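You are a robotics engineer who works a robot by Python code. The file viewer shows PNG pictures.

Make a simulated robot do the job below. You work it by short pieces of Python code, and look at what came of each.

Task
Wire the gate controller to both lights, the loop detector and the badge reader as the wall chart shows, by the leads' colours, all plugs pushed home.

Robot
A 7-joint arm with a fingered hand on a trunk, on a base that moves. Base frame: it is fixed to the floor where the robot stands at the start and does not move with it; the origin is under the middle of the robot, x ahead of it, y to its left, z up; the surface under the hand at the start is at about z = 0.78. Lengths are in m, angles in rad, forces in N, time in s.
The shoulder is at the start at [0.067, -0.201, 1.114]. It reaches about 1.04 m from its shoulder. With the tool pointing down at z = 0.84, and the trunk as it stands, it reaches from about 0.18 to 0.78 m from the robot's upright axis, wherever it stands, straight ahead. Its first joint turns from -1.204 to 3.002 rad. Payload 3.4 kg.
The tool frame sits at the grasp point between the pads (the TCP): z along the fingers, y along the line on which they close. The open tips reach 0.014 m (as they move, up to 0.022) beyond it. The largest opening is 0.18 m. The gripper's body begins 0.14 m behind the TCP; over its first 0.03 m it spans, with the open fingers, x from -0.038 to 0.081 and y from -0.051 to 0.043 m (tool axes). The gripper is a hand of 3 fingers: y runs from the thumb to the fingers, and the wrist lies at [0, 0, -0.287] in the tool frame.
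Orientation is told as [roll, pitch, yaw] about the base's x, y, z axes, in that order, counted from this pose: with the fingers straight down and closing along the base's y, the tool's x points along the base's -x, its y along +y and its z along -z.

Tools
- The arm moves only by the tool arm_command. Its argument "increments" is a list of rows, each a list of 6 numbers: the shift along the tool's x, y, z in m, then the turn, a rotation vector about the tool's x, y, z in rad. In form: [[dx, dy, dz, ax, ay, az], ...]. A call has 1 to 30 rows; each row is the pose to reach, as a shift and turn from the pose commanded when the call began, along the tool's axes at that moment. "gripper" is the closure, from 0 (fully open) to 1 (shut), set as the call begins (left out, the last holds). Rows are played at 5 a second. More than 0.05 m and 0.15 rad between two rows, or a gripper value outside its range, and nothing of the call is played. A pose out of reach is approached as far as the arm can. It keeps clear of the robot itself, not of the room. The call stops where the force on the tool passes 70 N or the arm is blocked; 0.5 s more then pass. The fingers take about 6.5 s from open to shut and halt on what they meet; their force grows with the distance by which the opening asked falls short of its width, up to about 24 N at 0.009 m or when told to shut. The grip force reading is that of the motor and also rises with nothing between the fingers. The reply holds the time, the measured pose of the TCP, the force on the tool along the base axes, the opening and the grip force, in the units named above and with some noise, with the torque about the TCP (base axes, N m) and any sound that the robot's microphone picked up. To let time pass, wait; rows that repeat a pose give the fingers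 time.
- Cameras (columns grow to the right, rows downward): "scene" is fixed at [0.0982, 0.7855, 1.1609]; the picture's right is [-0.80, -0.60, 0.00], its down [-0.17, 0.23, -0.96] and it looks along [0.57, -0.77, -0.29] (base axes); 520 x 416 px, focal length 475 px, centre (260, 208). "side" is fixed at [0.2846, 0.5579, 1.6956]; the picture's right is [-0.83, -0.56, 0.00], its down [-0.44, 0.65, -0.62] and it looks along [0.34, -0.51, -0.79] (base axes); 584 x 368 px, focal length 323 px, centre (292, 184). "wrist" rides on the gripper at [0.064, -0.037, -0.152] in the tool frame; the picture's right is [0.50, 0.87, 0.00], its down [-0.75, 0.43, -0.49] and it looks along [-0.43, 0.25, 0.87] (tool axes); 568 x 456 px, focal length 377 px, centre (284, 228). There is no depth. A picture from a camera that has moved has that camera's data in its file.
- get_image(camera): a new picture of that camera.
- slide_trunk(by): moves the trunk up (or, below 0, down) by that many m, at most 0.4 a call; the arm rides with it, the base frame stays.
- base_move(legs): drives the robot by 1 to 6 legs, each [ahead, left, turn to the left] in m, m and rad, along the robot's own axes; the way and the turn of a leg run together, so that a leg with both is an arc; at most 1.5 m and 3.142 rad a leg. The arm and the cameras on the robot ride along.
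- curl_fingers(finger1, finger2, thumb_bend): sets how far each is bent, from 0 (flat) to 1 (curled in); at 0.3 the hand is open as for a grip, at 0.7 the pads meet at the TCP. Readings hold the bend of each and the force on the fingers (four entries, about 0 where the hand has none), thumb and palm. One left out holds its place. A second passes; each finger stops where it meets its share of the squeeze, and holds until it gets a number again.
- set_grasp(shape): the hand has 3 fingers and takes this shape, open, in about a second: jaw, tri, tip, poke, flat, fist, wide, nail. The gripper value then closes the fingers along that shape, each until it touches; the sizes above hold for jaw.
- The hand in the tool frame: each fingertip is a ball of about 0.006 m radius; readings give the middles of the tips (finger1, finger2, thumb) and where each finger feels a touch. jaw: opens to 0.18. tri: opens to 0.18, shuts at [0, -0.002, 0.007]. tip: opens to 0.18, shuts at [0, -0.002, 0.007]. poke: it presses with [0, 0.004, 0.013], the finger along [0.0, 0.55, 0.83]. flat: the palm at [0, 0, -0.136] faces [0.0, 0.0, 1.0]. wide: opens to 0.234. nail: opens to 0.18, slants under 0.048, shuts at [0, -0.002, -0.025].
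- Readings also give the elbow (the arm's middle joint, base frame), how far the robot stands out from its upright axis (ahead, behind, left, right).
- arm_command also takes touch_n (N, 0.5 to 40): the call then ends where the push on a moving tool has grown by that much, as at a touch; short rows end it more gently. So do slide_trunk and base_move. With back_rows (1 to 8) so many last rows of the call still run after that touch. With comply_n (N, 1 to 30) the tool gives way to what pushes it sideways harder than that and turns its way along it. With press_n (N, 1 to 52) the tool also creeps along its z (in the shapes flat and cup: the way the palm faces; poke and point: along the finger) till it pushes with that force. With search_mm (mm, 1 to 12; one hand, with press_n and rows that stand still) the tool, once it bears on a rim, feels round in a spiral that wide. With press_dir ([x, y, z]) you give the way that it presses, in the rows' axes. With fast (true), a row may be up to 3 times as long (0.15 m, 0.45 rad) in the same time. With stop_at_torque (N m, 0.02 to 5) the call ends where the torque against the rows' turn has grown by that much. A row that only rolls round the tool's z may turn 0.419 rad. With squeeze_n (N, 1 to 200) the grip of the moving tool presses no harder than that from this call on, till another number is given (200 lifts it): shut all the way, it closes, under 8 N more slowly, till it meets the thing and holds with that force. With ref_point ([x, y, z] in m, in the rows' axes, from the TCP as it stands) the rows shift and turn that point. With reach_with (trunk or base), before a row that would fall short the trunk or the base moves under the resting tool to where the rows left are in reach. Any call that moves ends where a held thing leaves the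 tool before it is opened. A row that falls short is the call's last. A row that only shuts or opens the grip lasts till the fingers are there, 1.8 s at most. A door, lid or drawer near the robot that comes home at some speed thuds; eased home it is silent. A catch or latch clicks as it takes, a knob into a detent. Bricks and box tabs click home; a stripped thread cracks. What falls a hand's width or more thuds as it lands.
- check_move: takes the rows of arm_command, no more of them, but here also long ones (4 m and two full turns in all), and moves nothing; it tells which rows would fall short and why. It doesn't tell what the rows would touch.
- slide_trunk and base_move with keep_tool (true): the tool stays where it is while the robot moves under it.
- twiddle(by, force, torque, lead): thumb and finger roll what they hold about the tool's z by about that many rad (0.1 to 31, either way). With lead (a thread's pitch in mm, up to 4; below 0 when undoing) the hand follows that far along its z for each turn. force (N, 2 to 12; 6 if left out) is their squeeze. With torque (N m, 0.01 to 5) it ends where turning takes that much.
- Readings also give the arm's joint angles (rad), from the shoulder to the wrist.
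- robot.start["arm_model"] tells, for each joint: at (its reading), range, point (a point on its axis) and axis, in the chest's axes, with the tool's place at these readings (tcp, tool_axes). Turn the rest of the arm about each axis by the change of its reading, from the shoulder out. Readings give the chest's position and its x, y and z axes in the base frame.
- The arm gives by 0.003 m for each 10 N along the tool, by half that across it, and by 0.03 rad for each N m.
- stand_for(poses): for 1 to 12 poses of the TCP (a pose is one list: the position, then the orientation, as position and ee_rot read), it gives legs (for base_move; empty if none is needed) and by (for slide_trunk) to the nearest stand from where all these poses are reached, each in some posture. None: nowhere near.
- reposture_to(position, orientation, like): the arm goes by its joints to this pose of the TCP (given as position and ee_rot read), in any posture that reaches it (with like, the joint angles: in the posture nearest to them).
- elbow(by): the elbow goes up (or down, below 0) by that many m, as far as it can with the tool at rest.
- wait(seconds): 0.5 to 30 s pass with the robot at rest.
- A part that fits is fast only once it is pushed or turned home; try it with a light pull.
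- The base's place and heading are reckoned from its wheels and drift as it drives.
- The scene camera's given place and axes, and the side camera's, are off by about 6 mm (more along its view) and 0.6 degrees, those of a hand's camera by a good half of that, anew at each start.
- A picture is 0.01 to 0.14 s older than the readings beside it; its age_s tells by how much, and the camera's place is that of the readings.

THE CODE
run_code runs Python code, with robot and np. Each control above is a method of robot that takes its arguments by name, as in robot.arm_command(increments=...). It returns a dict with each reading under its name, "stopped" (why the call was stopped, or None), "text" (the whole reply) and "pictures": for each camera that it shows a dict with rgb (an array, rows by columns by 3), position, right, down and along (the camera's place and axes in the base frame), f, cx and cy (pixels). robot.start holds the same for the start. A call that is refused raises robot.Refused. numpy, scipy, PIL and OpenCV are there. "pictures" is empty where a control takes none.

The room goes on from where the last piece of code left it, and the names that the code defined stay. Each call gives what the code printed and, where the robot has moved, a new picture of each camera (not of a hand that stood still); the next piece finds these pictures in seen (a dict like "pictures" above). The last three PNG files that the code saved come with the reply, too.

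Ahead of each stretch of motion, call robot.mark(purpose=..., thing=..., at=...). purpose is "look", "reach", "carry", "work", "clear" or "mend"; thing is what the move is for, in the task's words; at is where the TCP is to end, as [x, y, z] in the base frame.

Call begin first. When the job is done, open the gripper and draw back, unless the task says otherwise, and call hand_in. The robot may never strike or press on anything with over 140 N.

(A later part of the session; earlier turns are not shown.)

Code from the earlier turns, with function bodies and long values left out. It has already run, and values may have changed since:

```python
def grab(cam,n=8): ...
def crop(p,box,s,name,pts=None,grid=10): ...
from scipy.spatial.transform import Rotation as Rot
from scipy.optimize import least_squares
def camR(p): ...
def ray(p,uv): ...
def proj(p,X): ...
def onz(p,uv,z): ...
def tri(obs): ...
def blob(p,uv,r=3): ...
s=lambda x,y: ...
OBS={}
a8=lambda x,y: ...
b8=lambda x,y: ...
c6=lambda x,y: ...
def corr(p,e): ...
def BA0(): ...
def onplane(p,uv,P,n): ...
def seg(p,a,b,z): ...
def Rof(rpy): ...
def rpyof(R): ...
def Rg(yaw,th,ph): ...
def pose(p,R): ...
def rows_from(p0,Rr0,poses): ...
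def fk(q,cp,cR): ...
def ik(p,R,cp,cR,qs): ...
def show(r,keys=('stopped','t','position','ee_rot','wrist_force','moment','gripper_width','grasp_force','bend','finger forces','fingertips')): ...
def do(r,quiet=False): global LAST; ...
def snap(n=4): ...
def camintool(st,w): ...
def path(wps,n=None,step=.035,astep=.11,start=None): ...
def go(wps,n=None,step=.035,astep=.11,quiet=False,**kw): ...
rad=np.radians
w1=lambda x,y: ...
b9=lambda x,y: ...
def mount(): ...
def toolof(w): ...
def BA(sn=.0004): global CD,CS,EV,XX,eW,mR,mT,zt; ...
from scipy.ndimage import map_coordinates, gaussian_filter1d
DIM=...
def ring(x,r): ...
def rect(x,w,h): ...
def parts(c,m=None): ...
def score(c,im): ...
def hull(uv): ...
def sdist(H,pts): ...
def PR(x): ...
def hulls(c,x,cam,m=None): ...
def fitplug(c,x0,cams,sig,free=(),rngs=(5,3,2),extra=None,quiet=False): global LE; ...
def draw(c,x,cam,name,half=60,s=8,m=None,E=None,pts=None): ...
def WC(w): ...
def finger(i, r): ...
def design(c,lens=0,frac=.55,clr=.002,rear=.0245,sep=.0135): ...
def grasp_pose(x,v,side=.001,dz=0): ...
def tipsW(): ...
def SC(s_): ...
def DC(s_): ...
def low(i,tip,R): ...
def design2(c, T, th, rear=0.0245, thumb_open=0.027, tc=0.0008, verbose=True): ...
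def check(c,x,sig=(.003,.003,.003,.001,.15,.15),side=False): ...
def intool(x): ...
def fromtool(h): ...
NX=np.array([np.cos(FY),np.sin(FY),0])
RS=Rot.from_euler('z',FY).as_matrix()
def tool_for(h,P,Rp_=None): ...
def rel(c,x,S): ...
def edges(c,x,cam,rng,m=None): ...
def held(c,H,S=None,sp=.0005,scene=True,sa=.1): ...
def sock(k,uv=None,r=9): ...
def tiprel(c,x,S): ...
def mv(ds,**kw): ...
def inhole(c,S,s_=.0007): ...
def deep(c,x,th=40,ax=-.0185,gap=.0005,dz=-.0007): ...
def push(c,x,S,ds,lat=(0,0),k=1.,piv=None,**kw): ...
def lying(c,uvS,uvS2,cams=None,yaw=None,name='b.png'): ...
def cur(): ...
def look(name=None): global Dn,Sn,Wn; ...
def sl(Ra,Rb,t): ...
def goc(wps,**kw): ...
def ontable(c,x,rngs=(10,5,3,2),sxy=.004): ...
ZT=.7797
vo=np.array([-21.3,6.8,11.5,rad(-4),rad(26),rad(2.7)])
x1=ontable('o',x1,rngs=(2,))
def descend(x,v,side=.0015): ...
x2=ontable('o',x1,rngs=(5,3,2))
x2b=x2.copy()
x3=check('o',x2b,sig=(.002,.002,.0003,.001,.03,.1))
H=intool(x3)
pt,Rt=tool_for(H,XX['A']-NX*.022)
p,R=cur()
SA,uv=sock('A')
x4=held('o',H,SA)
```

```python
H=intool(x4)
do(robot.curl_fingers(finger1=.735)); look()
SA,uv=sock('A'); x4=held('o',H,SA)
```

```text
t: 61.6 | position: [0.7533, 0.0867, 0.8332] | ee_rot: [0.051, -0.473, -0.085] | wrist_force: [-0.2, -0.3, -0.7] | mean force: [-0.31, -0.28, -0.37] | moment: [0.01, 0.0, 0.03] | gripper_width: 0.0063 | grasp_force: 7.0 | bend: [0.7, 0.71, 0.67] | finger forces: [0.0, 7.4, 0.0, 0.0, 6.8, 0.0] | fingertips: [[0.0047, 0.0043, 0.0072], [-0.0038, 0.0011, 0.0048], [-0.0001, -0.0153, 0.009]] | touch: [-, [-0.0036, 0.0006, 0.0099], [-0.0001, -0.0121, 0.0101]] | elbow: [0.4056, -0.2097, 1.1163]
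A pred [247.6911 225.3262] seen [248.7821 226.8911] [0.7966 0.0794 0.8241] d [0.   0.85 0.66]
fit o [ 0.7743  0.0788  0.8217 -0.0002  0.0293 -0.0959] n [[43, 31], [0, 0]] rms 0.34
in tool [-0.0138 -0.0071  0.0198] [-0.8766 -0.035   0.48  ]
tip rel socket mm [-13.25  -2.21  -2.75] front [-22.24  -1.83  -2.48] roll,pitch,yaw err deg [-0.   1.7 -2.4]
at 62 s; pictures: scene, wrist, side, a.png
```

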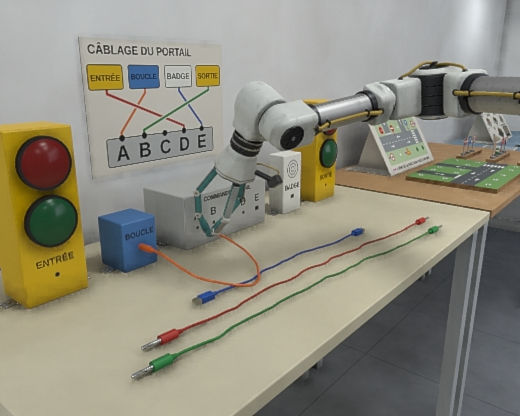

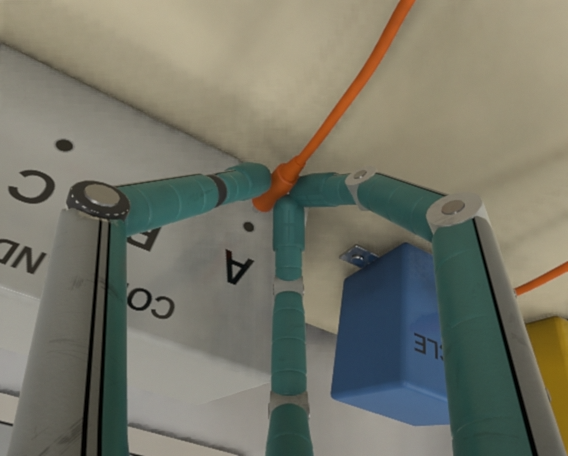

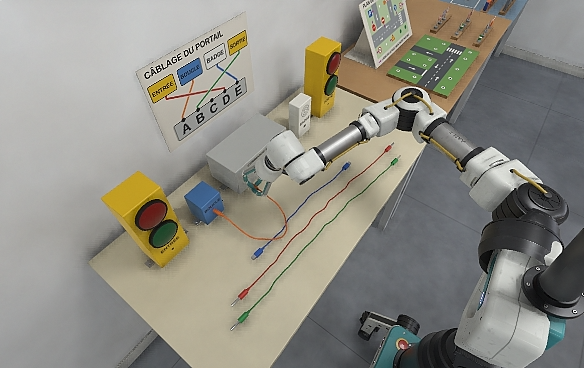

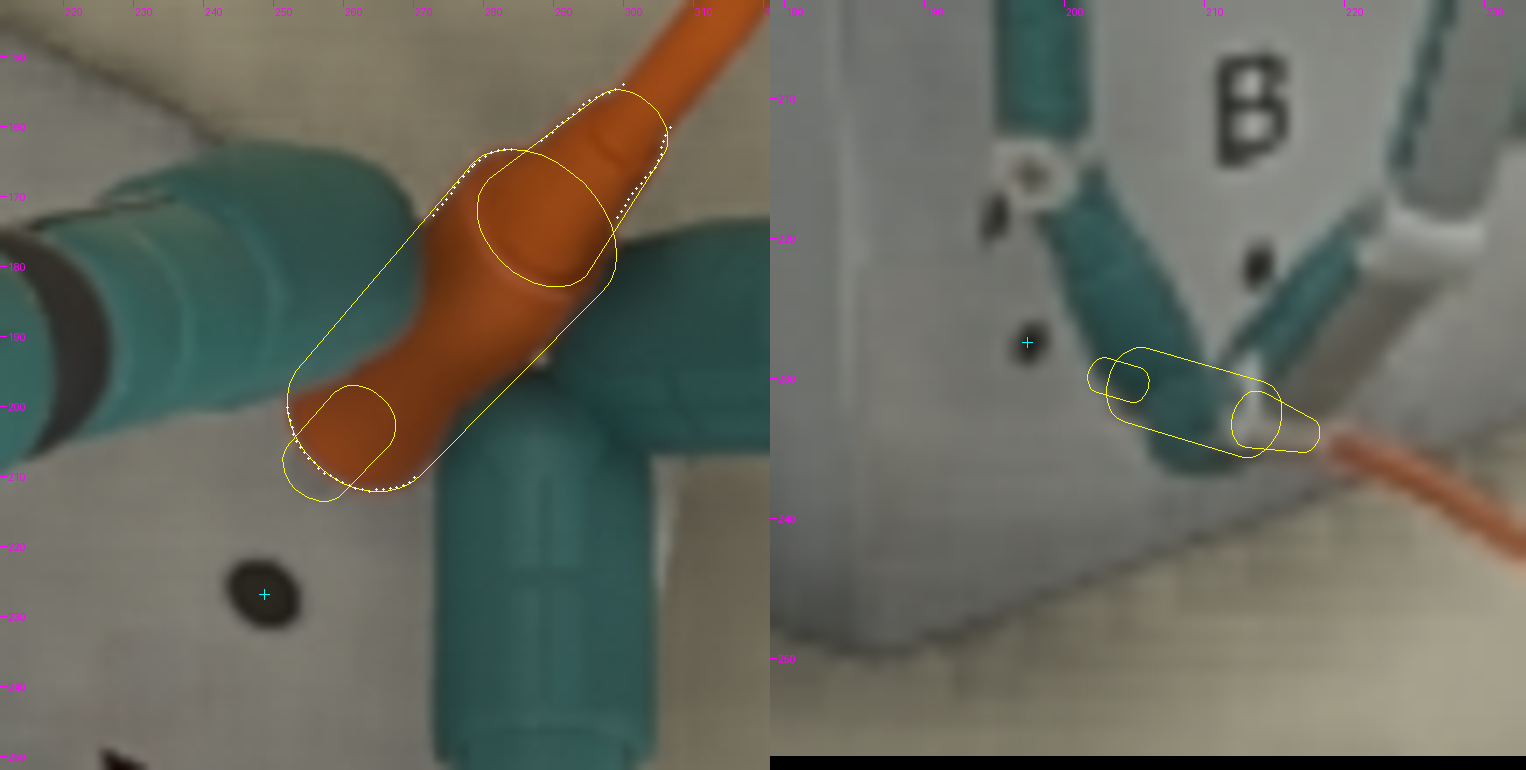

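```python
def align(c,x,S,depth,n=4,**kw):
    p,R=cur(); a=PR(x)[:,0]; tip=x[:3]+a*DIM[c]['pl']
    rv=(np.cross(a,NX) if c!='b' else Rot.from_matrix(RS@PR(x).T).as_rotvec()); Q=Rot.from_rotvec(rv).as_matrix()
    return go([(S+NX*depth+Q@(p-tip),Q@R)],n=n,**kw)
def ringfit(S,rad_,c=None,x=None,rect_=None):
    # fit the socket's dark outline, leaving out what the plug hides
    w=WC(Wn); g=w['f32'].mean(2); S=S.copy()
    Hs=hulls(c,x,w) if c else []
    if rect_ is None: aa=np.linspace(0,2*np.pi,40,endpoint=False); off=np.c_[0*aa,np.cos(aa),np.sin(aa)]; nr=off; off=off*rad_
    else:
        t=np.linspace(-.8,.8,10); o_=np.ones(10); off=np.r_[np.c_[0*t,t,o_],np.c_[0*t,t,-o_],np.c_[0*t,o_,t],np.c_[0*t,-o_,t]]; nr=np.trunc(off); off=off*[0,*rect_]
    for rng in (.0022,.0012,.0008):
        A=[];b=[]
        for o,n in zip(off,nr):
            ts=np.linspace(-rng-.001,rng+.001,41); uv=proj(w,S+(o+ts[:,None]*n)@RS.T)
            if any(sdist(h,uv[20:21])[0]<1.5 for h in Hs): continue
            v=map_coordinates(g,(uv-.5).T[::-1],order=1); gr=gaussian_filter1d(v,2,order=1); k=6+np.argmax(gr[6:-6])
            col=w['f32'][int(uv[k+6,1]),int(uv[k+6,0])]
            if v[k+6]-v[k-6]<15 or (col[1]>col[0]*1.15 and col[2]<col[1]*1.15): continue
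            A.append(n[1:]);b.append(ts[k])
        A=np.array(A);b=np.array(b)
        if len(b)<5: print('ring: too few'); return S
        d=least_squares(lambda d:np.r_[(A@d-b)/.0002,d/.003],[0,0],loss='cauchy',x_scale=.001).x; S=S+RS@np.r_[0,d]
    print('ring n',len(b),'rms',np.std(A@d-b)*1000,'mean',np.mean(A@d-b)*1000,S); return S
SA=ringfit(SA,.0028,'o',x4); H=intool(x4)
align('o',x4,SA,-.0035); look()
x5=held('o',H,SA); SA=ringfit(SA,.0028,'o',x5); x5=held('o',H,SA)
```

```text
ring n 40 rms 0.1398171624636874 mean -0.26549999999999985 [0.7966 0.0795 0.8243]
t: 62.8 | position: [0.7625, 0.0873, 0.8362] | ee_rot: [0.055, -0.498, -0.045] | wrist_force: [0.1, 0.0, 0.2] | moment: [-0.01, -0.06, -0.03] | gripper_width: 0.0063 | grasp_force: 6.8 | bend: [0.7, 0.71, 0.67] | finger forces: [0.0, 7.5, 0.1, 0.0, 6.8, 0.1] | fingertips: [[0.0047, 0.0043, 0.0072], [-0.0038, 0.0011, 0.0048], [-0.0001, -0.0153, 0.009]] | touch: [-, [-0.0027, 0.0001, 0.0092], [0.0007, -0.0123, 0.0106]] | elbow: [0.4069, -0.2142, 1.1144] | joints allow a turn about the tool's z of: [4.363, -2.967]
fit o [ 0.7838  0.0806  0.8255  0.0037 -0.0031 -0.0569] n [[43, 31], [0, 0]] rms 0.27
in tool [-0.0138 -0.0072  0.0199] [-0.8802 -0.0381  0.4731]
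tip rel socket mm [-3.87  0.37  1.3 ] front [-12.87   0.4    1.27] roll,pitch,yaw err deg [ 0.2 -0.2 -0.2]
ring n 28 rms 0.1456666805102656 mean -0.13336299424073114 [0.7965 0.0783 0.8257]
fit o [ 0.7838  0.0806  0.8255  0.0037 -0.0031 -0.0569] n [[43, 31], [0, 0]] rms 0.27
in tool [-0.0138 -0.0072  0.0199] [-0.8802 -0.0381  0.4731]
tip rel socket mm [-3.87  1.52 -0.17] front [-12.87   1.55  -0.2 ] roll,pitch,yaw err deg [ 0.2 -0.2 -0.2]
at 63 s; pictures: scene, wrist, side, a.png
```

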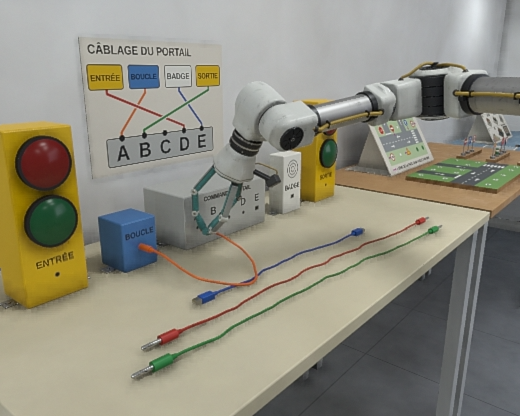

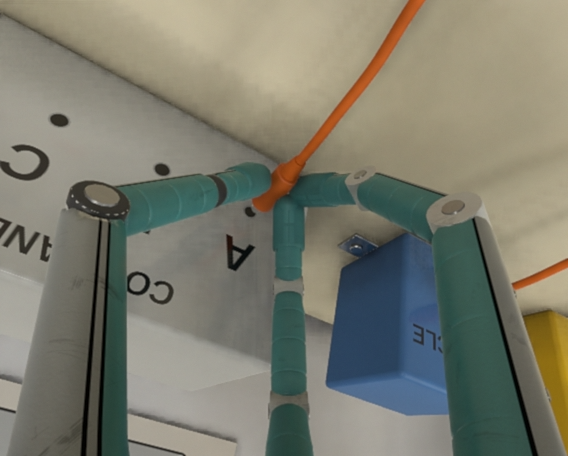

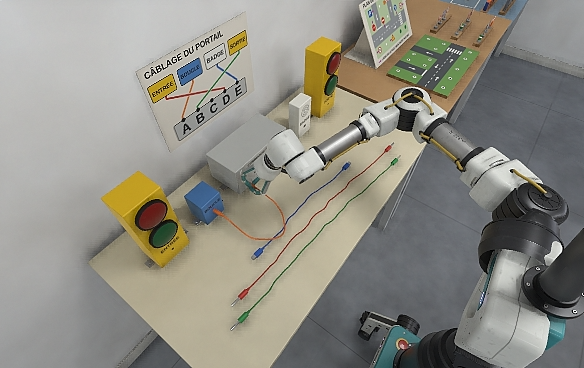

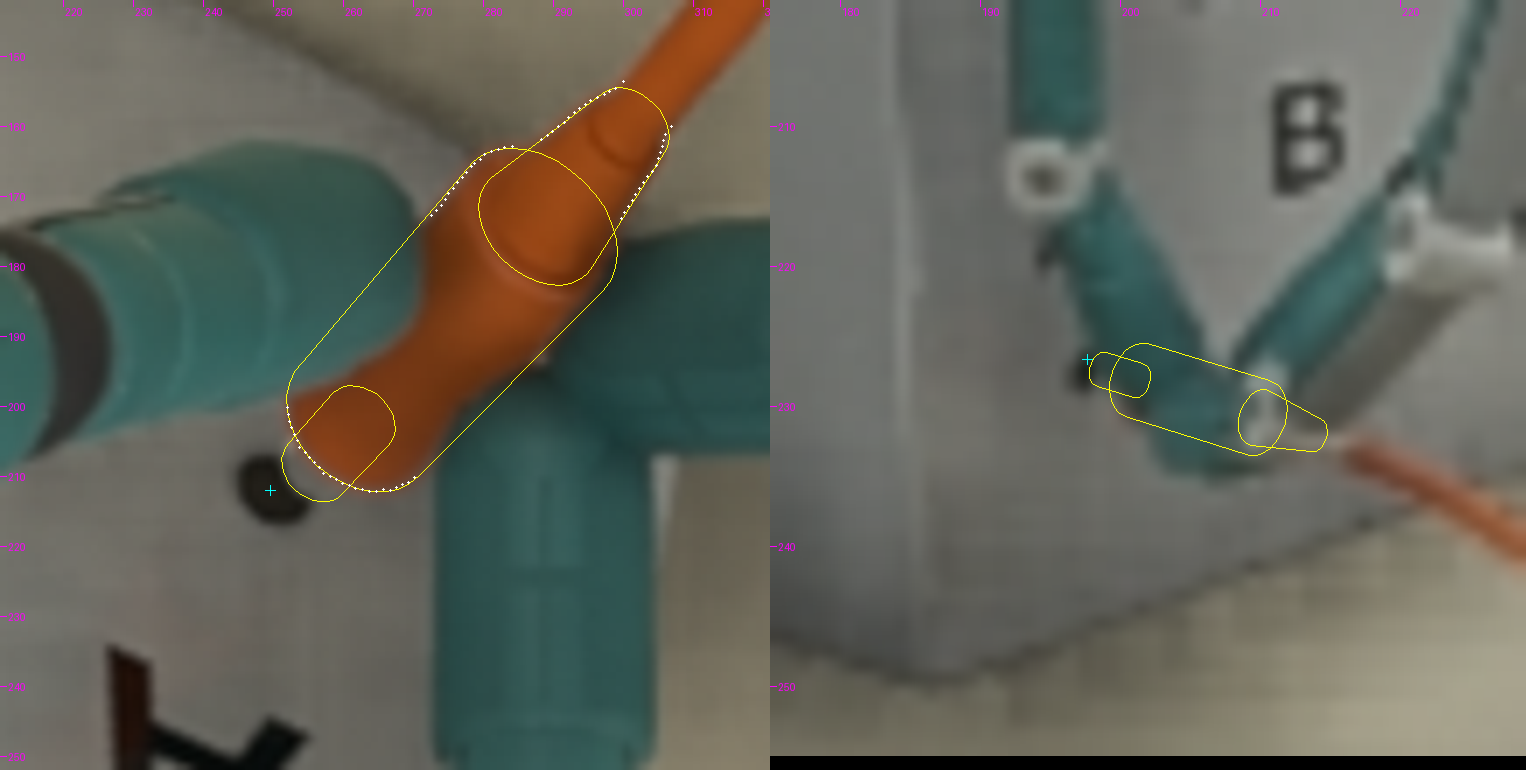

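```python
e=tiprel('o',x5,SA)*1000; H=intool(x5)
robot.mark(purpose='work',thing='orange plug into A',at=list(map(float,cur()[0]+NX*.013)))
mv([[a,-e[1],-e[2]+.2] for a in (1,2,3,4,5,6,7)],touch_n=4); look()
x6=held('o',H,SA)
```

```text
t: 64.5 | position: [0.7684, 0.0861, 0.837] | ee_rot: [0.056, -0.497, -0.043] | wrist_force: [0.5, -1.4, -0.8] | moment: [0.01, 0.02, -0.01] | gripper_width: 0.0 | grasp_force: 0.0 | bend: [0.71, 0.72, 0.67] | finger forces: [0.0, 0.0, 0.0, 0.0, 0.1, 0.0] | fingertips: [[0.0041, 0.0023, 0.006], [-0.0033, -0.0038, 0.003], [-0.0006, -0.012, 0.007]] | elbow: [0.4041, -0.2149, 1.1151] | joints allow a turn about the tool's z of: [4.363, -2.967] | stopped in row 7: the held thing left the tool; the commanded pose is now the measured one
moved mm [ 6.37 -1.22  0.54] rot deg [ 0.05 -0.01  0.09]
fit o [ 0.7901  0.0791  0.8261  0.0045 -0.0032 -0.0553] n [[0, 0], [0, 0]] rms 0.0
in tool [-0.0138 -0.0072  0.0199] [-0.8802 -0.0381  0.4731]
tip rel socket mm [2.51 0.36 0.37] front [-6.49  0.37  0.34] roll,pitch,yaw err deg [ 0.3 -0.2 -0.1]
at 65 s; pictures: scene, wrist, side, a.png
```

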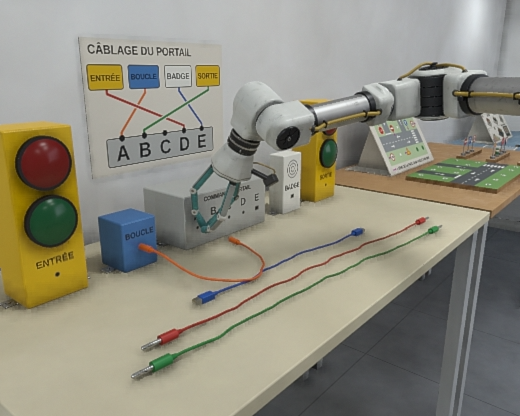

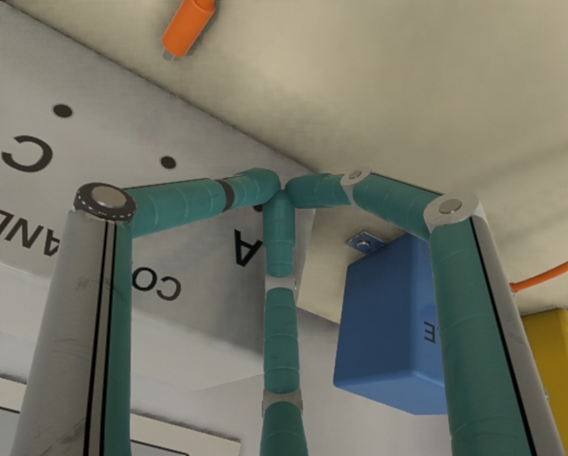

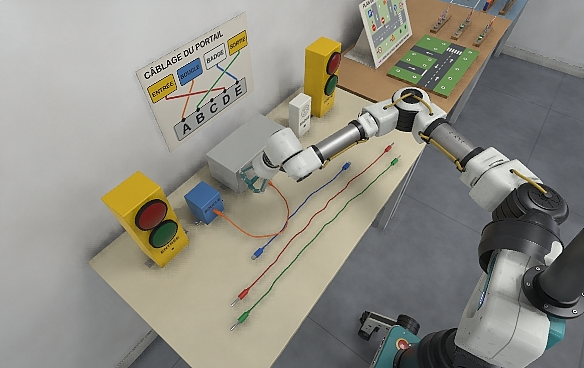

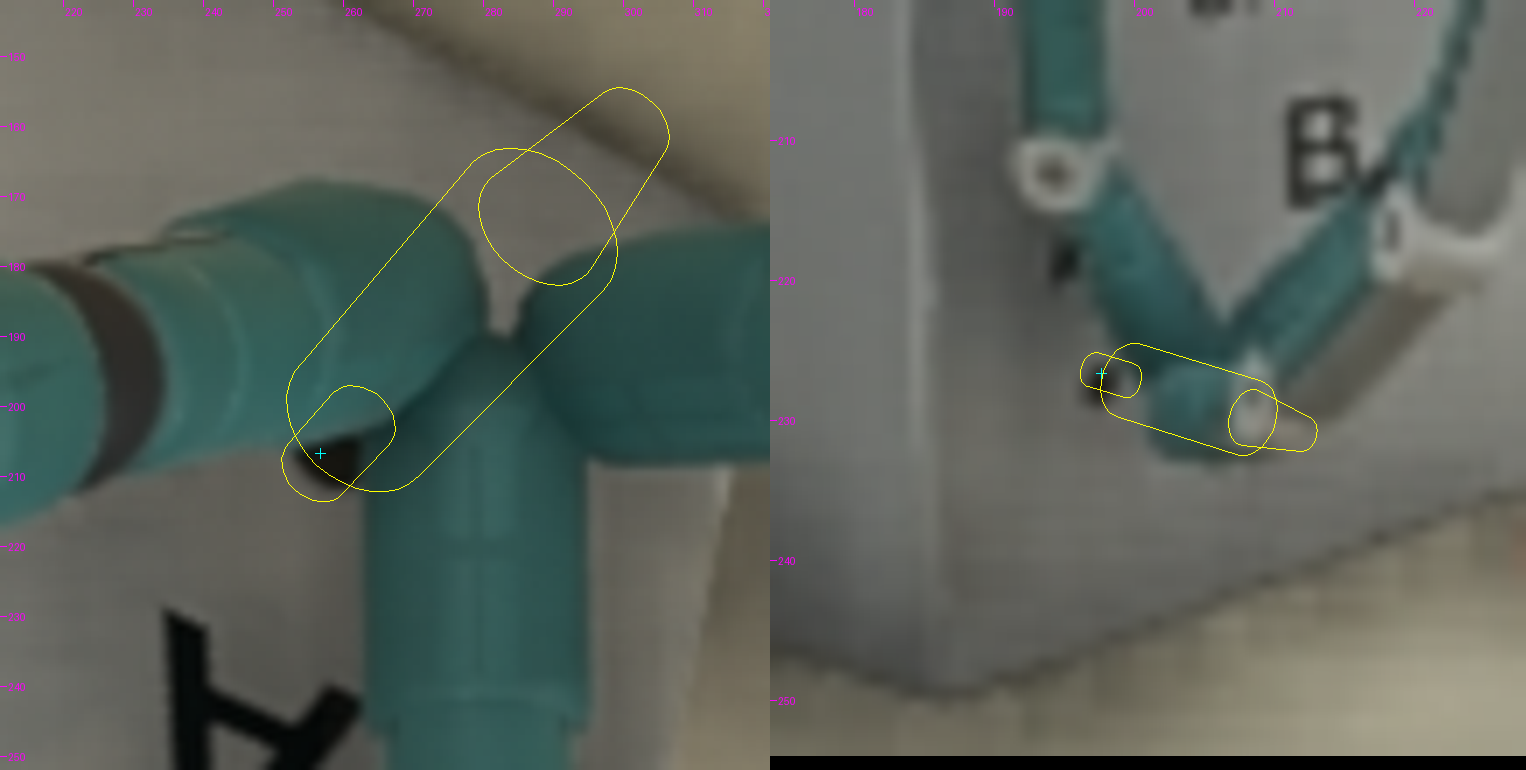

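```python
z=ZT+.0059; w=WC(Wn); A_=onz(w,(176,47),z);B_=onz(w,(199,8),z)
x1=ontable('o',np.r_[A_,0,0,np.arctan2(*(A_-B_)[1::-1])],rngs=(6,3,2))
print((x1[:3]-XX['B'])@RS)
Z30=Rot.from_euler('z',rad(30)).as_matrix()
def pencil(c,x,th=50,ax=-.0175,h=.0078):
    r_=(DIM[c].get('R',.0068)+.006)/.866; Rr=Rg(0,rad(th),0); mid=np.array([r_/2,0,.0078]); Rz=Rot.from_euler('z',x[5]).as_matrix()
    return x[:3]+Rz@(np.array([ax,0,h-DIM[c].get('R',.0055)])-Rr@mid),Rz@Rr@Z30
pg,Rgp=pencil('o',x1); print(pg,'cam',pg+Rgp@mT,'wrist',pg+Rgp@[0,0,-.287])
for i,r_ in enumerate([.017,.008,.017]): print((pg+finger(i,r_)@Rgp.T))
p,R=cur()
print(robot.check_move(increments=rows_from(p,R,[(p+[-.03,0,.01],R),(pg+[0,0,.02],Rgp),(pg,Rgp)]))['text'])
crop(Dn,(190,150,340,270),8,'b.png',pts=proj(CD,np.array([pg,pg+Rgp@mT,(pg+Rgp@mT)*[1,1,0]+[0,0,ZT]])))
crop(Sn,(130,200,330,320),7,'c.png',pts=proj(CS,np.array([pg,pg+Rgp@mT,(pg+Rgp@mT)*[1,1,0]+[0,0,ZT]])))
```

```text
fit o [ 0.762   0.0117  0.7859 -0.     -0.     -0.2437] n [[132, 0]] rms 0.25
tips in plug [[-12.9, 76.1, 44.2], [-6.5, 71.0, 50.1], [-5.2, 63.2, 44.9]]
[-0.0308 -0.0188 -0.0376]
[0.7435 0.0163 0.7981] cam [0.5846 0.0558 0.8388] wrist [0.5302 0.0694 0.9826]
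[[0.7473 0.0306 0.7868]
 [0.724  0.0582 0.7954]
 [0.6863 0.0823 0.8203]
 [0.6369 0.0714 0.8752]]
[[0.7541 0.0137 0.7994]
 [0.7486 0.0151 0.8362]
 [0.7253 0.0209 0.8831]
 [0.6601 0.0371 0.912 ]]
[[ 0.7402  0.002   0.7868]
 [ 0.7067 -0.0115  0.7954]
 [ 0.662  -0.0151  0.8203]
 [ 0.6235  0.0176  0.8752]]
every row is in reach
fingertips at the last pose, as now bent (base frame): [[0.747, 0.019, 0.792], [0.746, 0.011, 0.796], [0.744, 0.006, 0.789]]
at 65 s; pictures: scene, wrist, side, a.png, b.png, c.png
```

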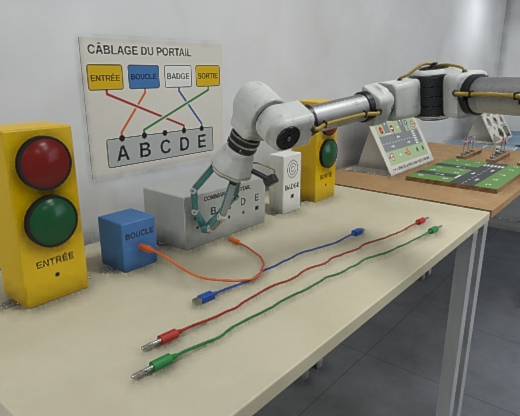

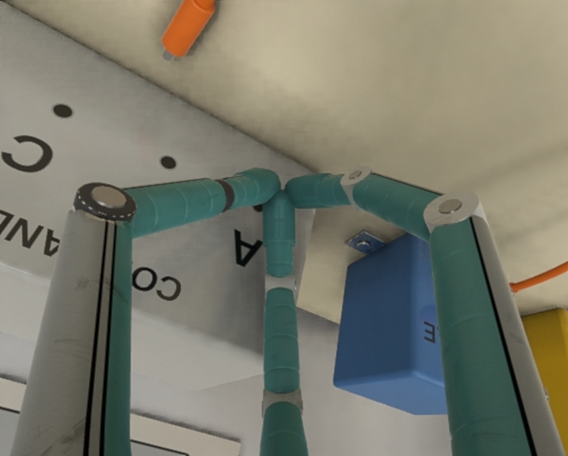

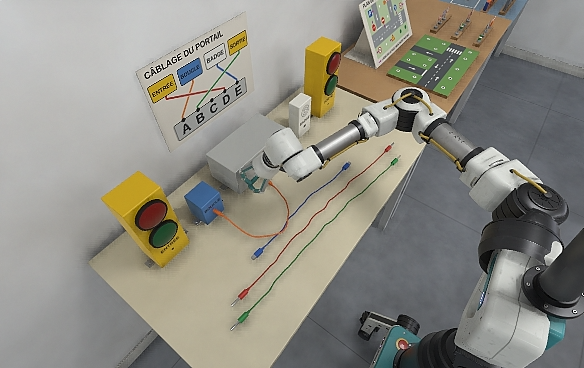

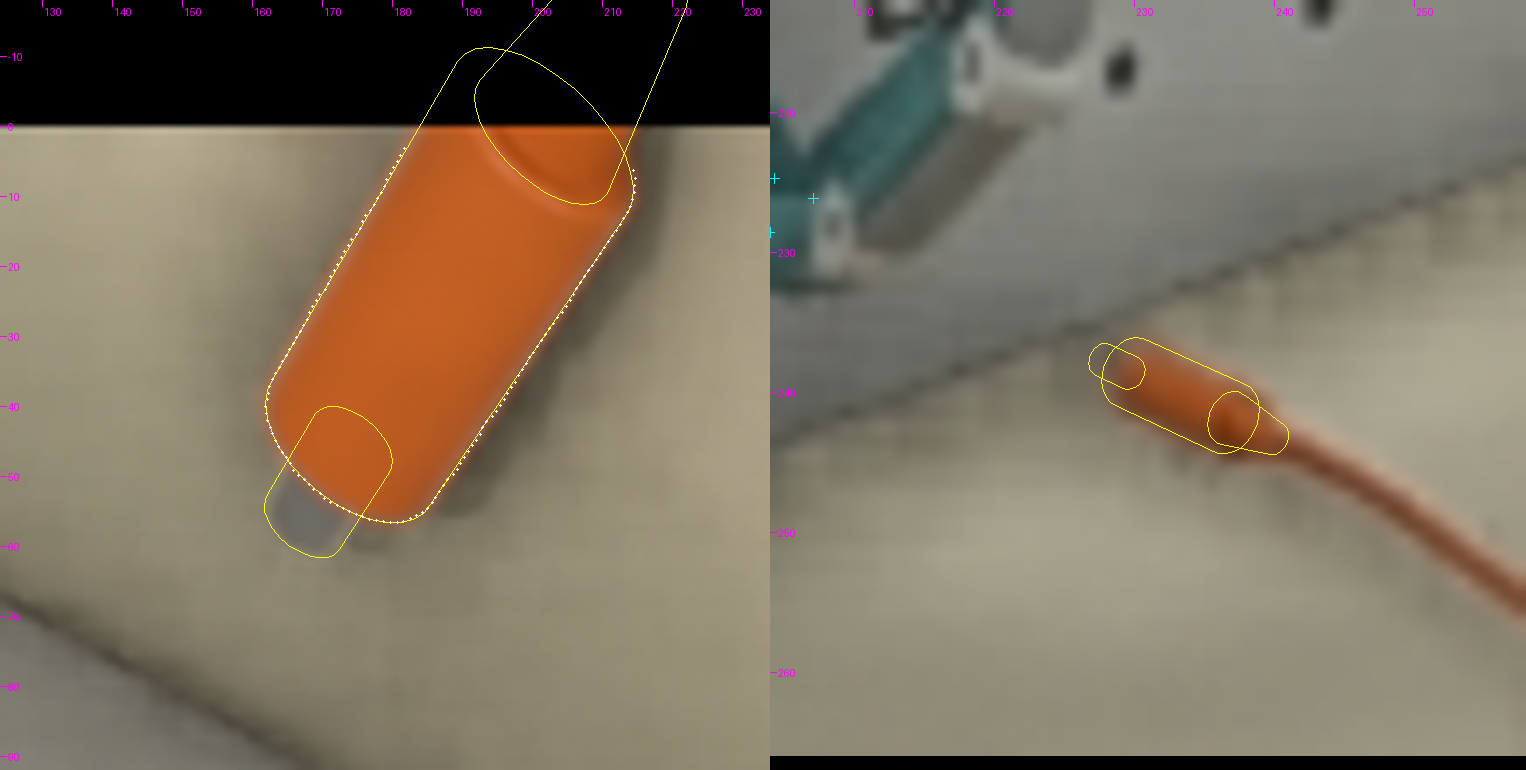

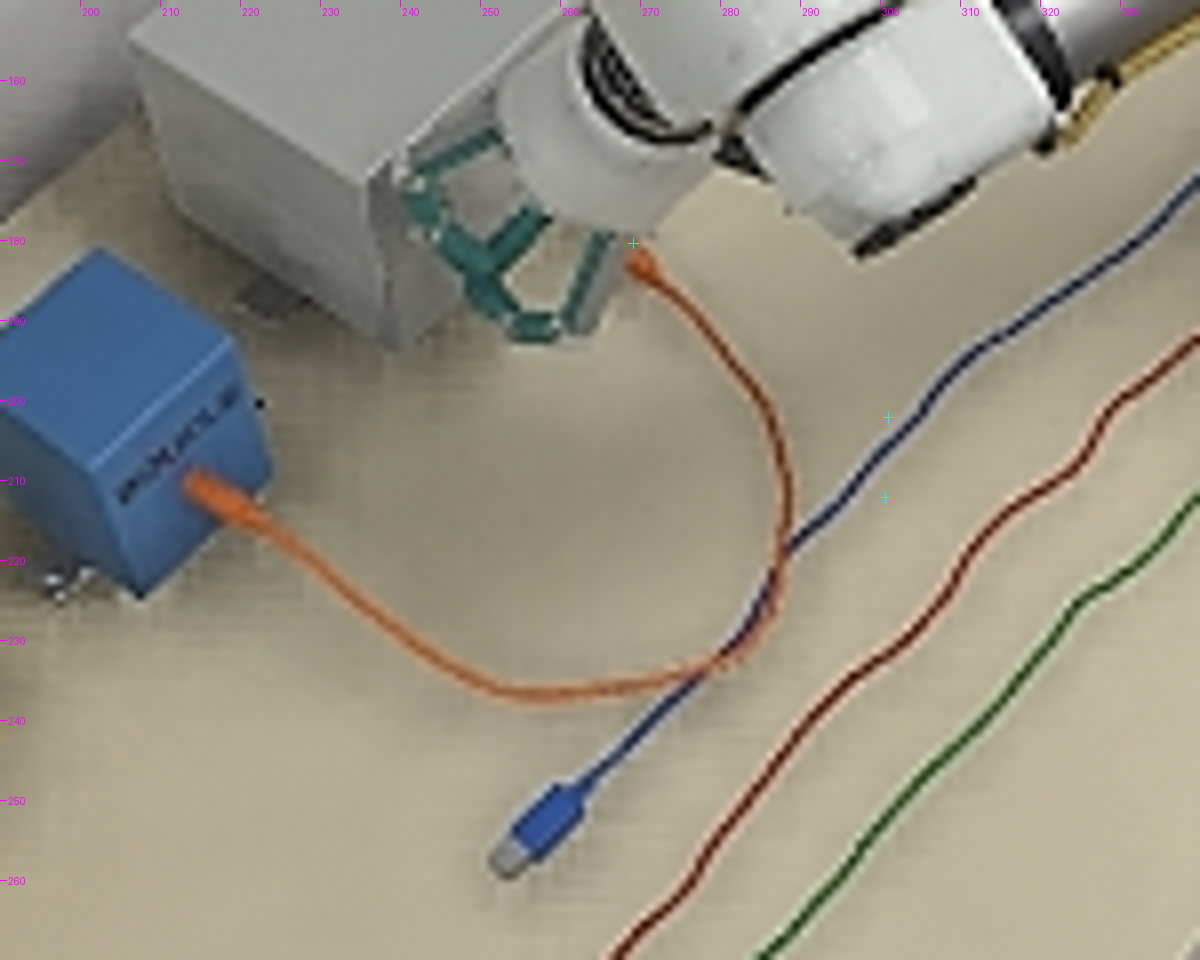

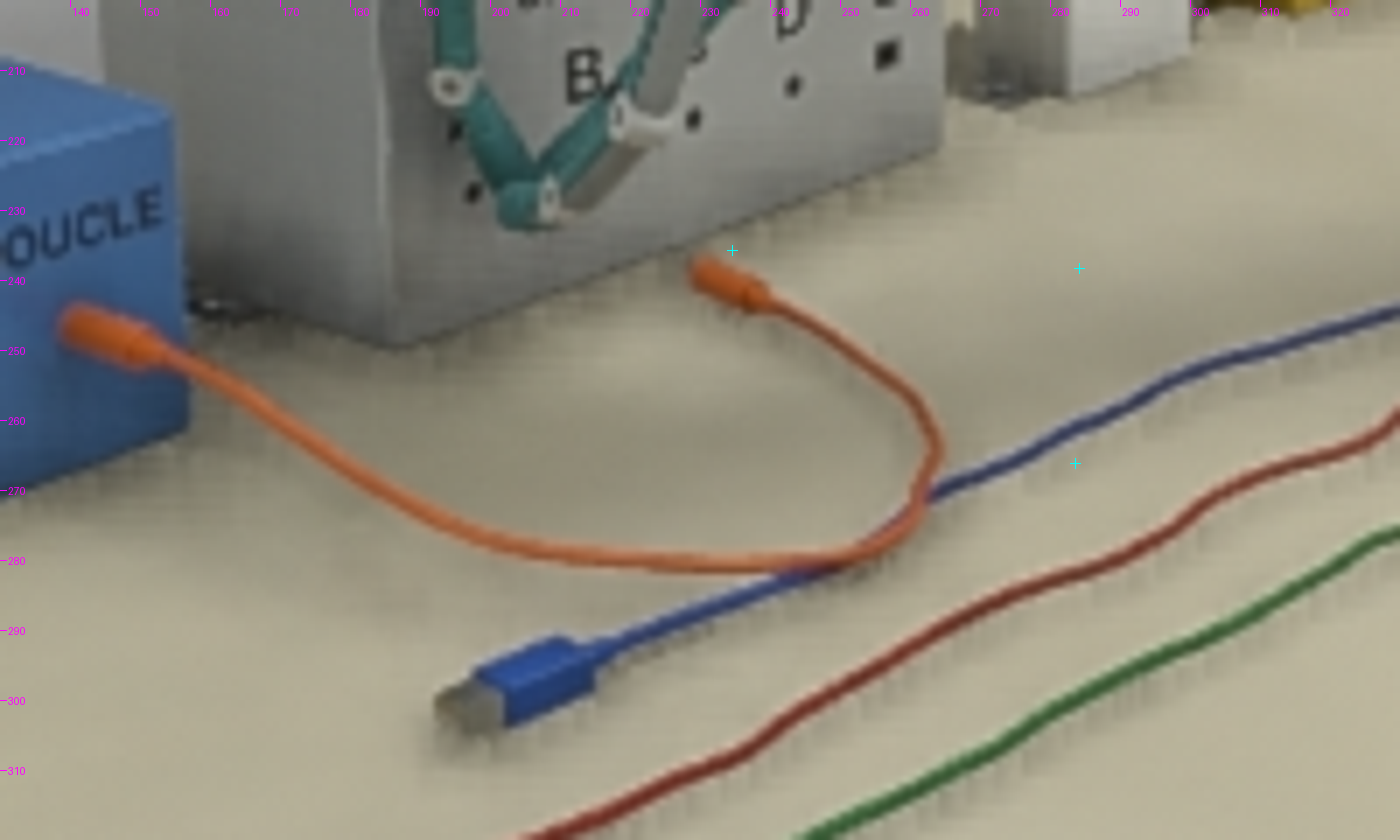

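```python
robot.mark(purpose='mend',thing='orange lead, right plug',at=list(map(float,pg)))
goc([(p+[-.02,-.008,.003],sl(R,Rgp,.2)),(pg+[0,0,.014],Rgp)],gripper=.865,squeeze_n=24); look('W8')
x2=ontable('o',x1)
```

```text
t: 67.3 | position: [0.7451, 0.0155, 0.8129] | ee_rot: [0.543, -0.726, -0.983] | wrist_force: [-0.2, -0.4, 0.2] | moment: [-0.01, 0.04, 0.03] | gripper_width: 0.025 | grasp_force: 0.1 | bend: [0.65, 0.65, 0.64] | finger forces: [0.1, 0.0, 0.0, 0.0, 0.0, 0.0] | fingertips: [[0.0162, 0.0093, 0.0073], [-0.0162, 0.0089, 0.0068], [-0.0001, -0.0183, 0.0073]] | elbow: [0.3696, -0.2543, 1.0377] | joints allow a turn about the tool's z of: [3.84, -4.189]
fit o [ 0.7647  0.0105  0.7858 -0.     -0.0013 -0.2438] n [[99, 8]] rms 0.34
tips in plug [[-20.6, 16.6, 14.8], [-3.1, -0.1, 36.5], [-20.5, -15.5, 15.0]]
at 67 s; pictures: scene, wrist, side, a.png
```

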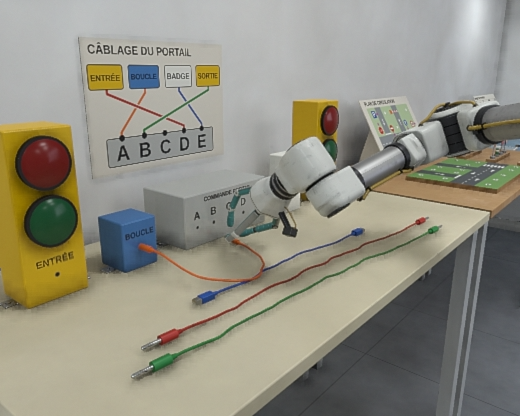

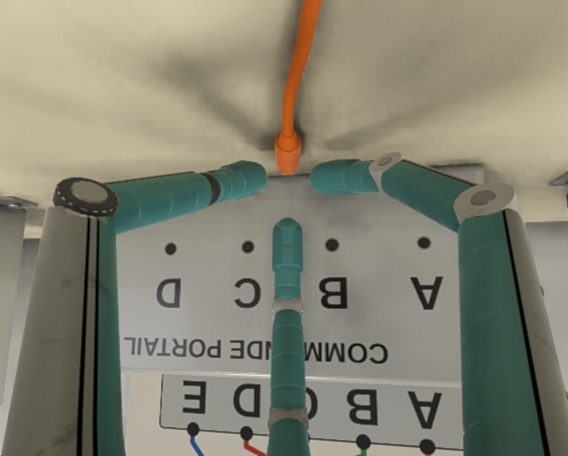

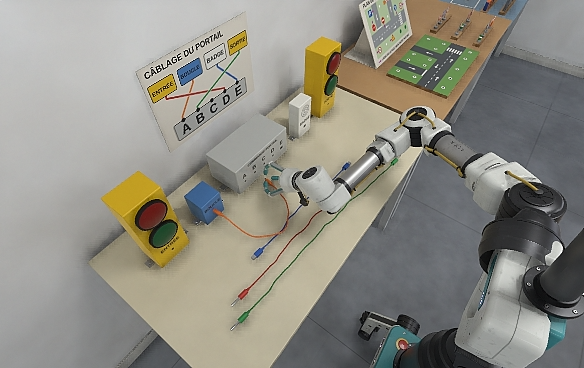

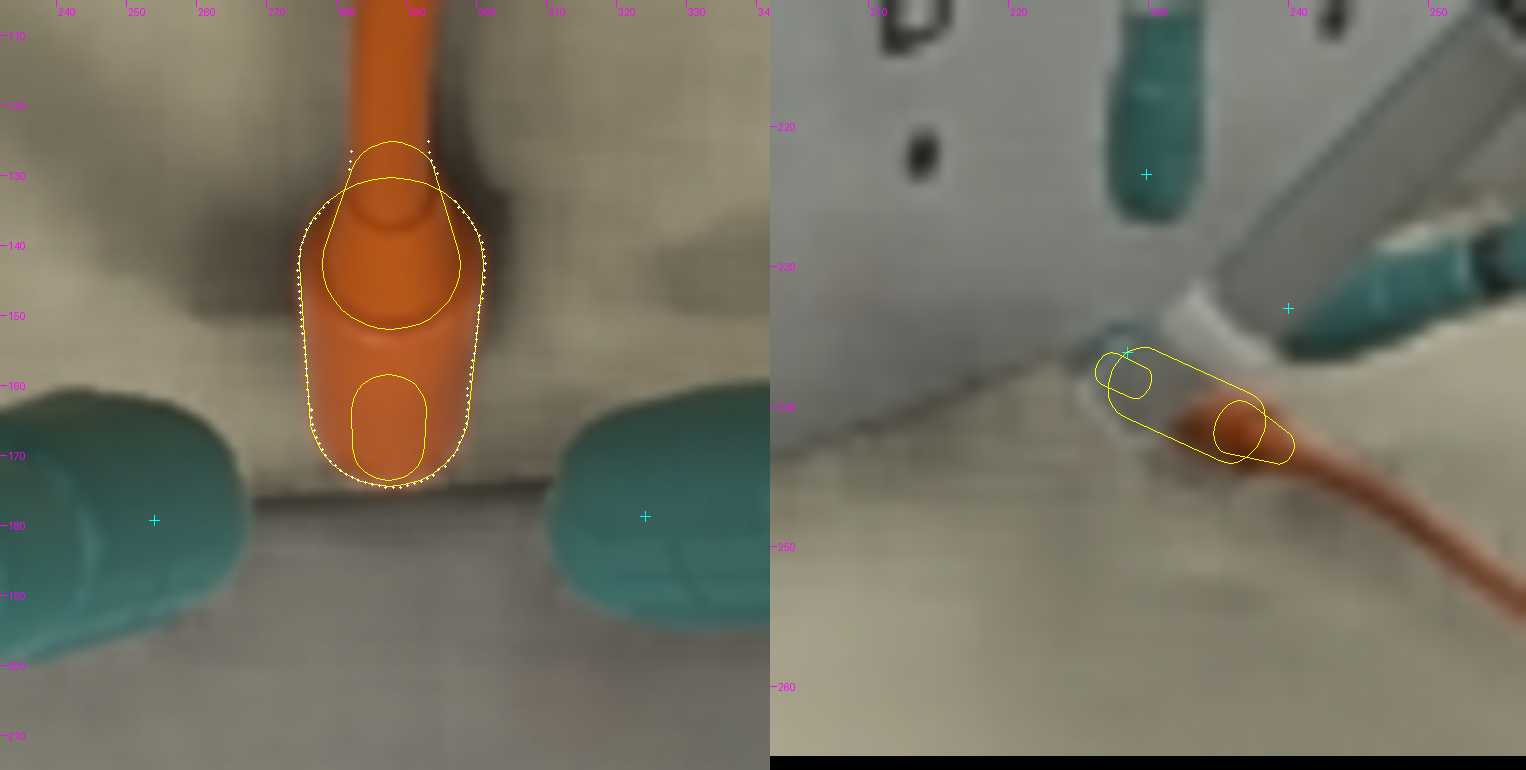

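```python
for k in 'ABCD': OBS[k]['W8']=blob(Wn,proj(WC(Wn),XX[k]),11); print(k,OBS[k]['W8']-proj(WC(Wn),XX[k]))
x2[:3]-=PR(x2)[:,0]*.0022
def descend2(pg,Rgp,**kw):
    p,R=cur(); h=p[2]-pg[2]
    hs=[h*.75,h*.5,.004,.0025,.0015,.0007,0,-.0007,-.0014,-.002,-.0027]
    do(robot.arm_command(increments=rows_from(p,R,[(pg+[0,0,a],Rgp) for a in hs]),touch_n=3,**kw)); print('tcp-pg',(cur()[0]-pg)*1000)
pg,Rgp=pencil('o',x2); descend2(pg,Rgp,gripper=.885); look(); x3=ontable('o',x2,rngs=(5,3,2))
```

```text
A [-0.9322  3.4665]
B [0.3273 2.8867]
C [2.0237 2.3668]
D [3.1929 2.1626]
t: 69.5 | position: [0.7442, 0.0171, 0.7991] | ee_rot: [0.53, -0.724, -0.965] | wrist_force: [-0.3, 0.3, 2.4] | moment: [-0.05, -0.02, 0.0] | gripper_width: 0.0198 | grasp_force: 0.2 | bend: [0.65, 0.65, 0.66] | finger forces: [0.0, 0.0, 0.1, 0.0, 2.2, 0.1] | fingertips: [[0.0143, 0.0091, 0.008], [-0.0151, 0.0082, 0.0068], [0.0, -0.0167, 0.0074]] | touch: [-, -, [0.0039, -0.0172, 0.0147]] | elbow: [0.3683, -0.2525, 1.0335] | joints allow a turn about the tool's z of: [3.84, -4.189] | stopped in row 9: the force on the tool changed by as much as was asked; the commanded pose now lies on the row's line, as far along as the tool got
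tcp-pg [-0.3911  0.6845  0.6097]
fit o [ 0.7641  0.0104  0.7857  0.     -0.0014 -0.2387] n [[93, 2]] rms 0.32
tips in plug [[-20.2, 15.9, 1.7], [-5.0, 0.5, 21.6], [-21.0, -13.6, 1.8]]
at 70 s; pictures: scene, wrist, side, a.png
```

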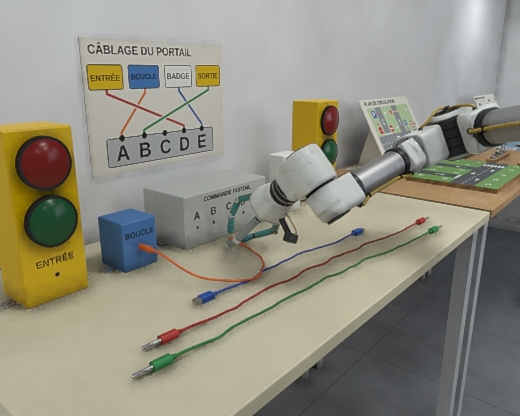

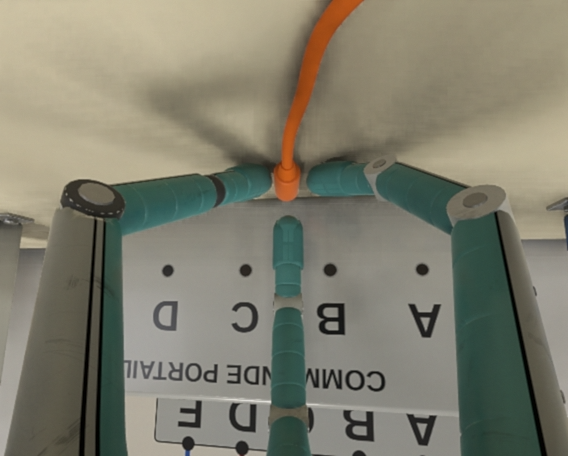

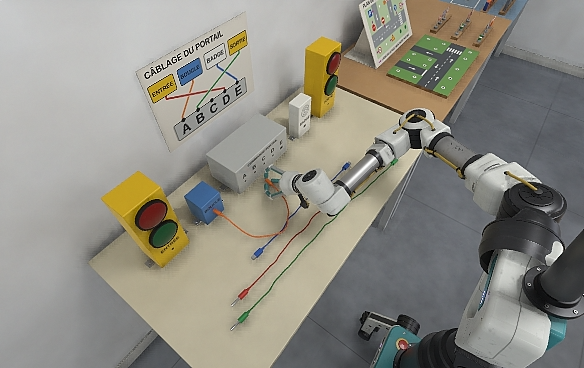

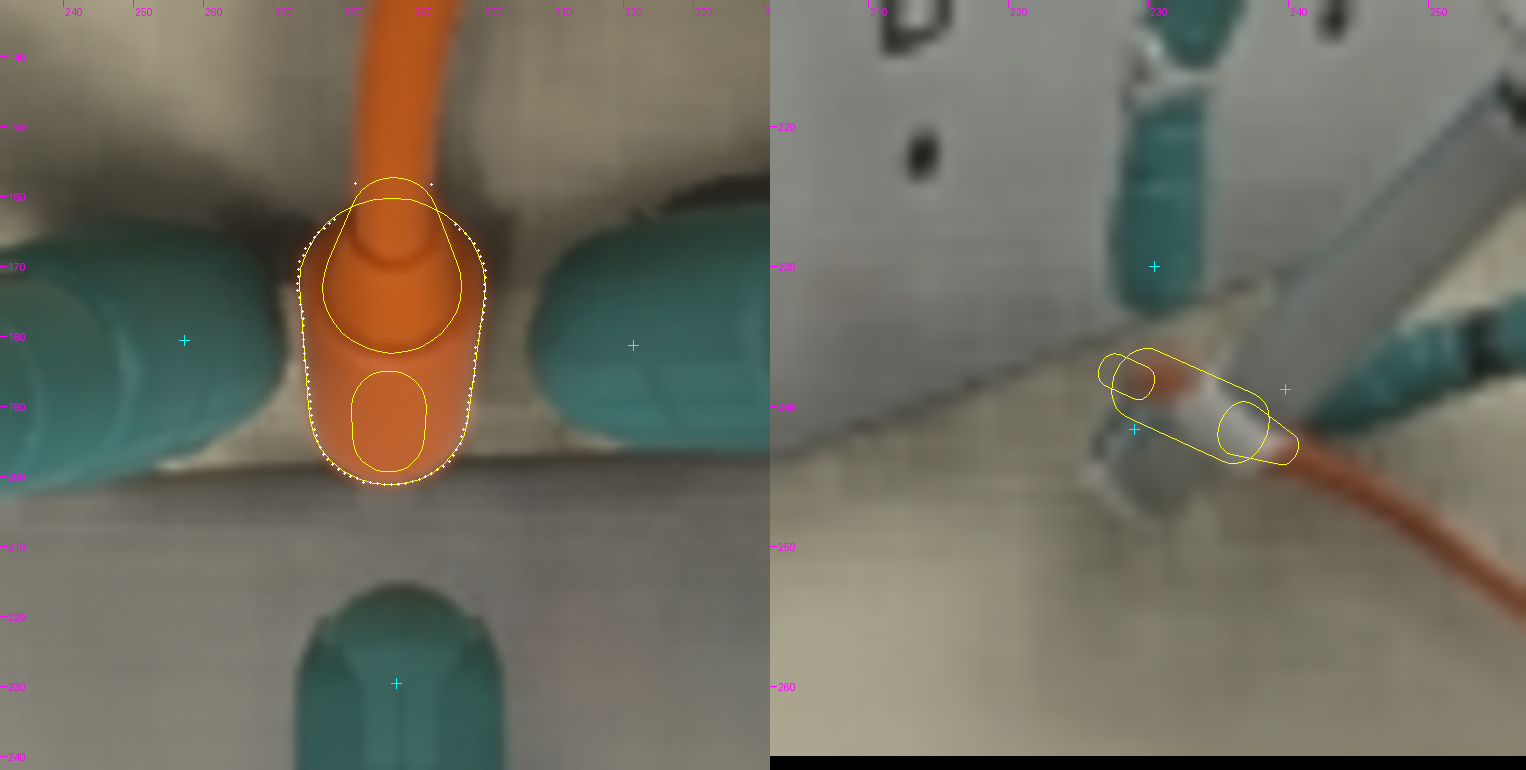

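```python
p,R=cur(); go([(p+PR(x3)@[.001,-.0007,-.0012],R)],n=1)
do(robot.curl_fingers(finger1=.77,finger2=.685,thumb_bend=.77)); look()
x4=check('o',x3,sig=(.002,.002,.001,.001,.1,.1)); H=intool(x4); print(H[0],H[1][:,0])
```

```text
t: 70.2 | position: [0.7442, 0.0166, 0.7975] | ee_rot: [0.531, -0.724, -0.965] | wrist_force: [0.7, 0.4, 1.8] | moment: [-0.02, -0.03, 0.03] | gripper_width: 0.02 | grasp_force: 0.1 | bend: [0.65, 0.65, 0.65] | finger forces: [0.4, 0.0, 0.1, 0.1, 2.1, 0.0] | fingertips: [[0.0143, 0.0091, 0.008], [-0.0151, 0.0082, 0.0068], [0.0, -0.0167, 0.0074]] | touch: [[0.0157, 0.0048, 0.0151], -, [0.0045, -0.0167, 0.0144]] | elbow: [0.3671, -0.2542, 1.032] | joints allow a turn about the tool's z of: [3.84, -4.189]
t: 71.1 | position: [0.7436, 0.0148, 0.7965] | ee_rot: [0.529, -0.726, -0.964] | wrist_force: [0.1, 0.3, 0.3] | mean force: [0.44, 0.11, 1.45] | moment: [0.01, 0.0, -0.01] | gripper_width: 0.0 | grasp_force: 0.1 | bend: [0.73, 0.66, 0.68] | finger forces: [0.0, 0.0, 0.0, 0.0, 0.0, 0.0] | fingertips: [[-0.0048, 0.0017, -0.0003], [-0.0132, 0.0065, 0.0082], [0.0006, -0.0049, 0.005]] | elbow: [0.3674, -0.2521, 1.03]
fit o [ 0.7644  0.0154  0.785   0.     -0.0455 -0.201 ] n [[6, 0], [10, 4]] rms 0.68
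tips in plug [[-17.1, -6.1, 16.1], [-4.3, -6.6, 17.4], [-18.8, -9.1, 6.7]]
[-0.0011  0.0075  0.023 ] [-0.5711  0.3717  0.7319]
at 71 s; pictures: scene, wrist, side, a.png
```

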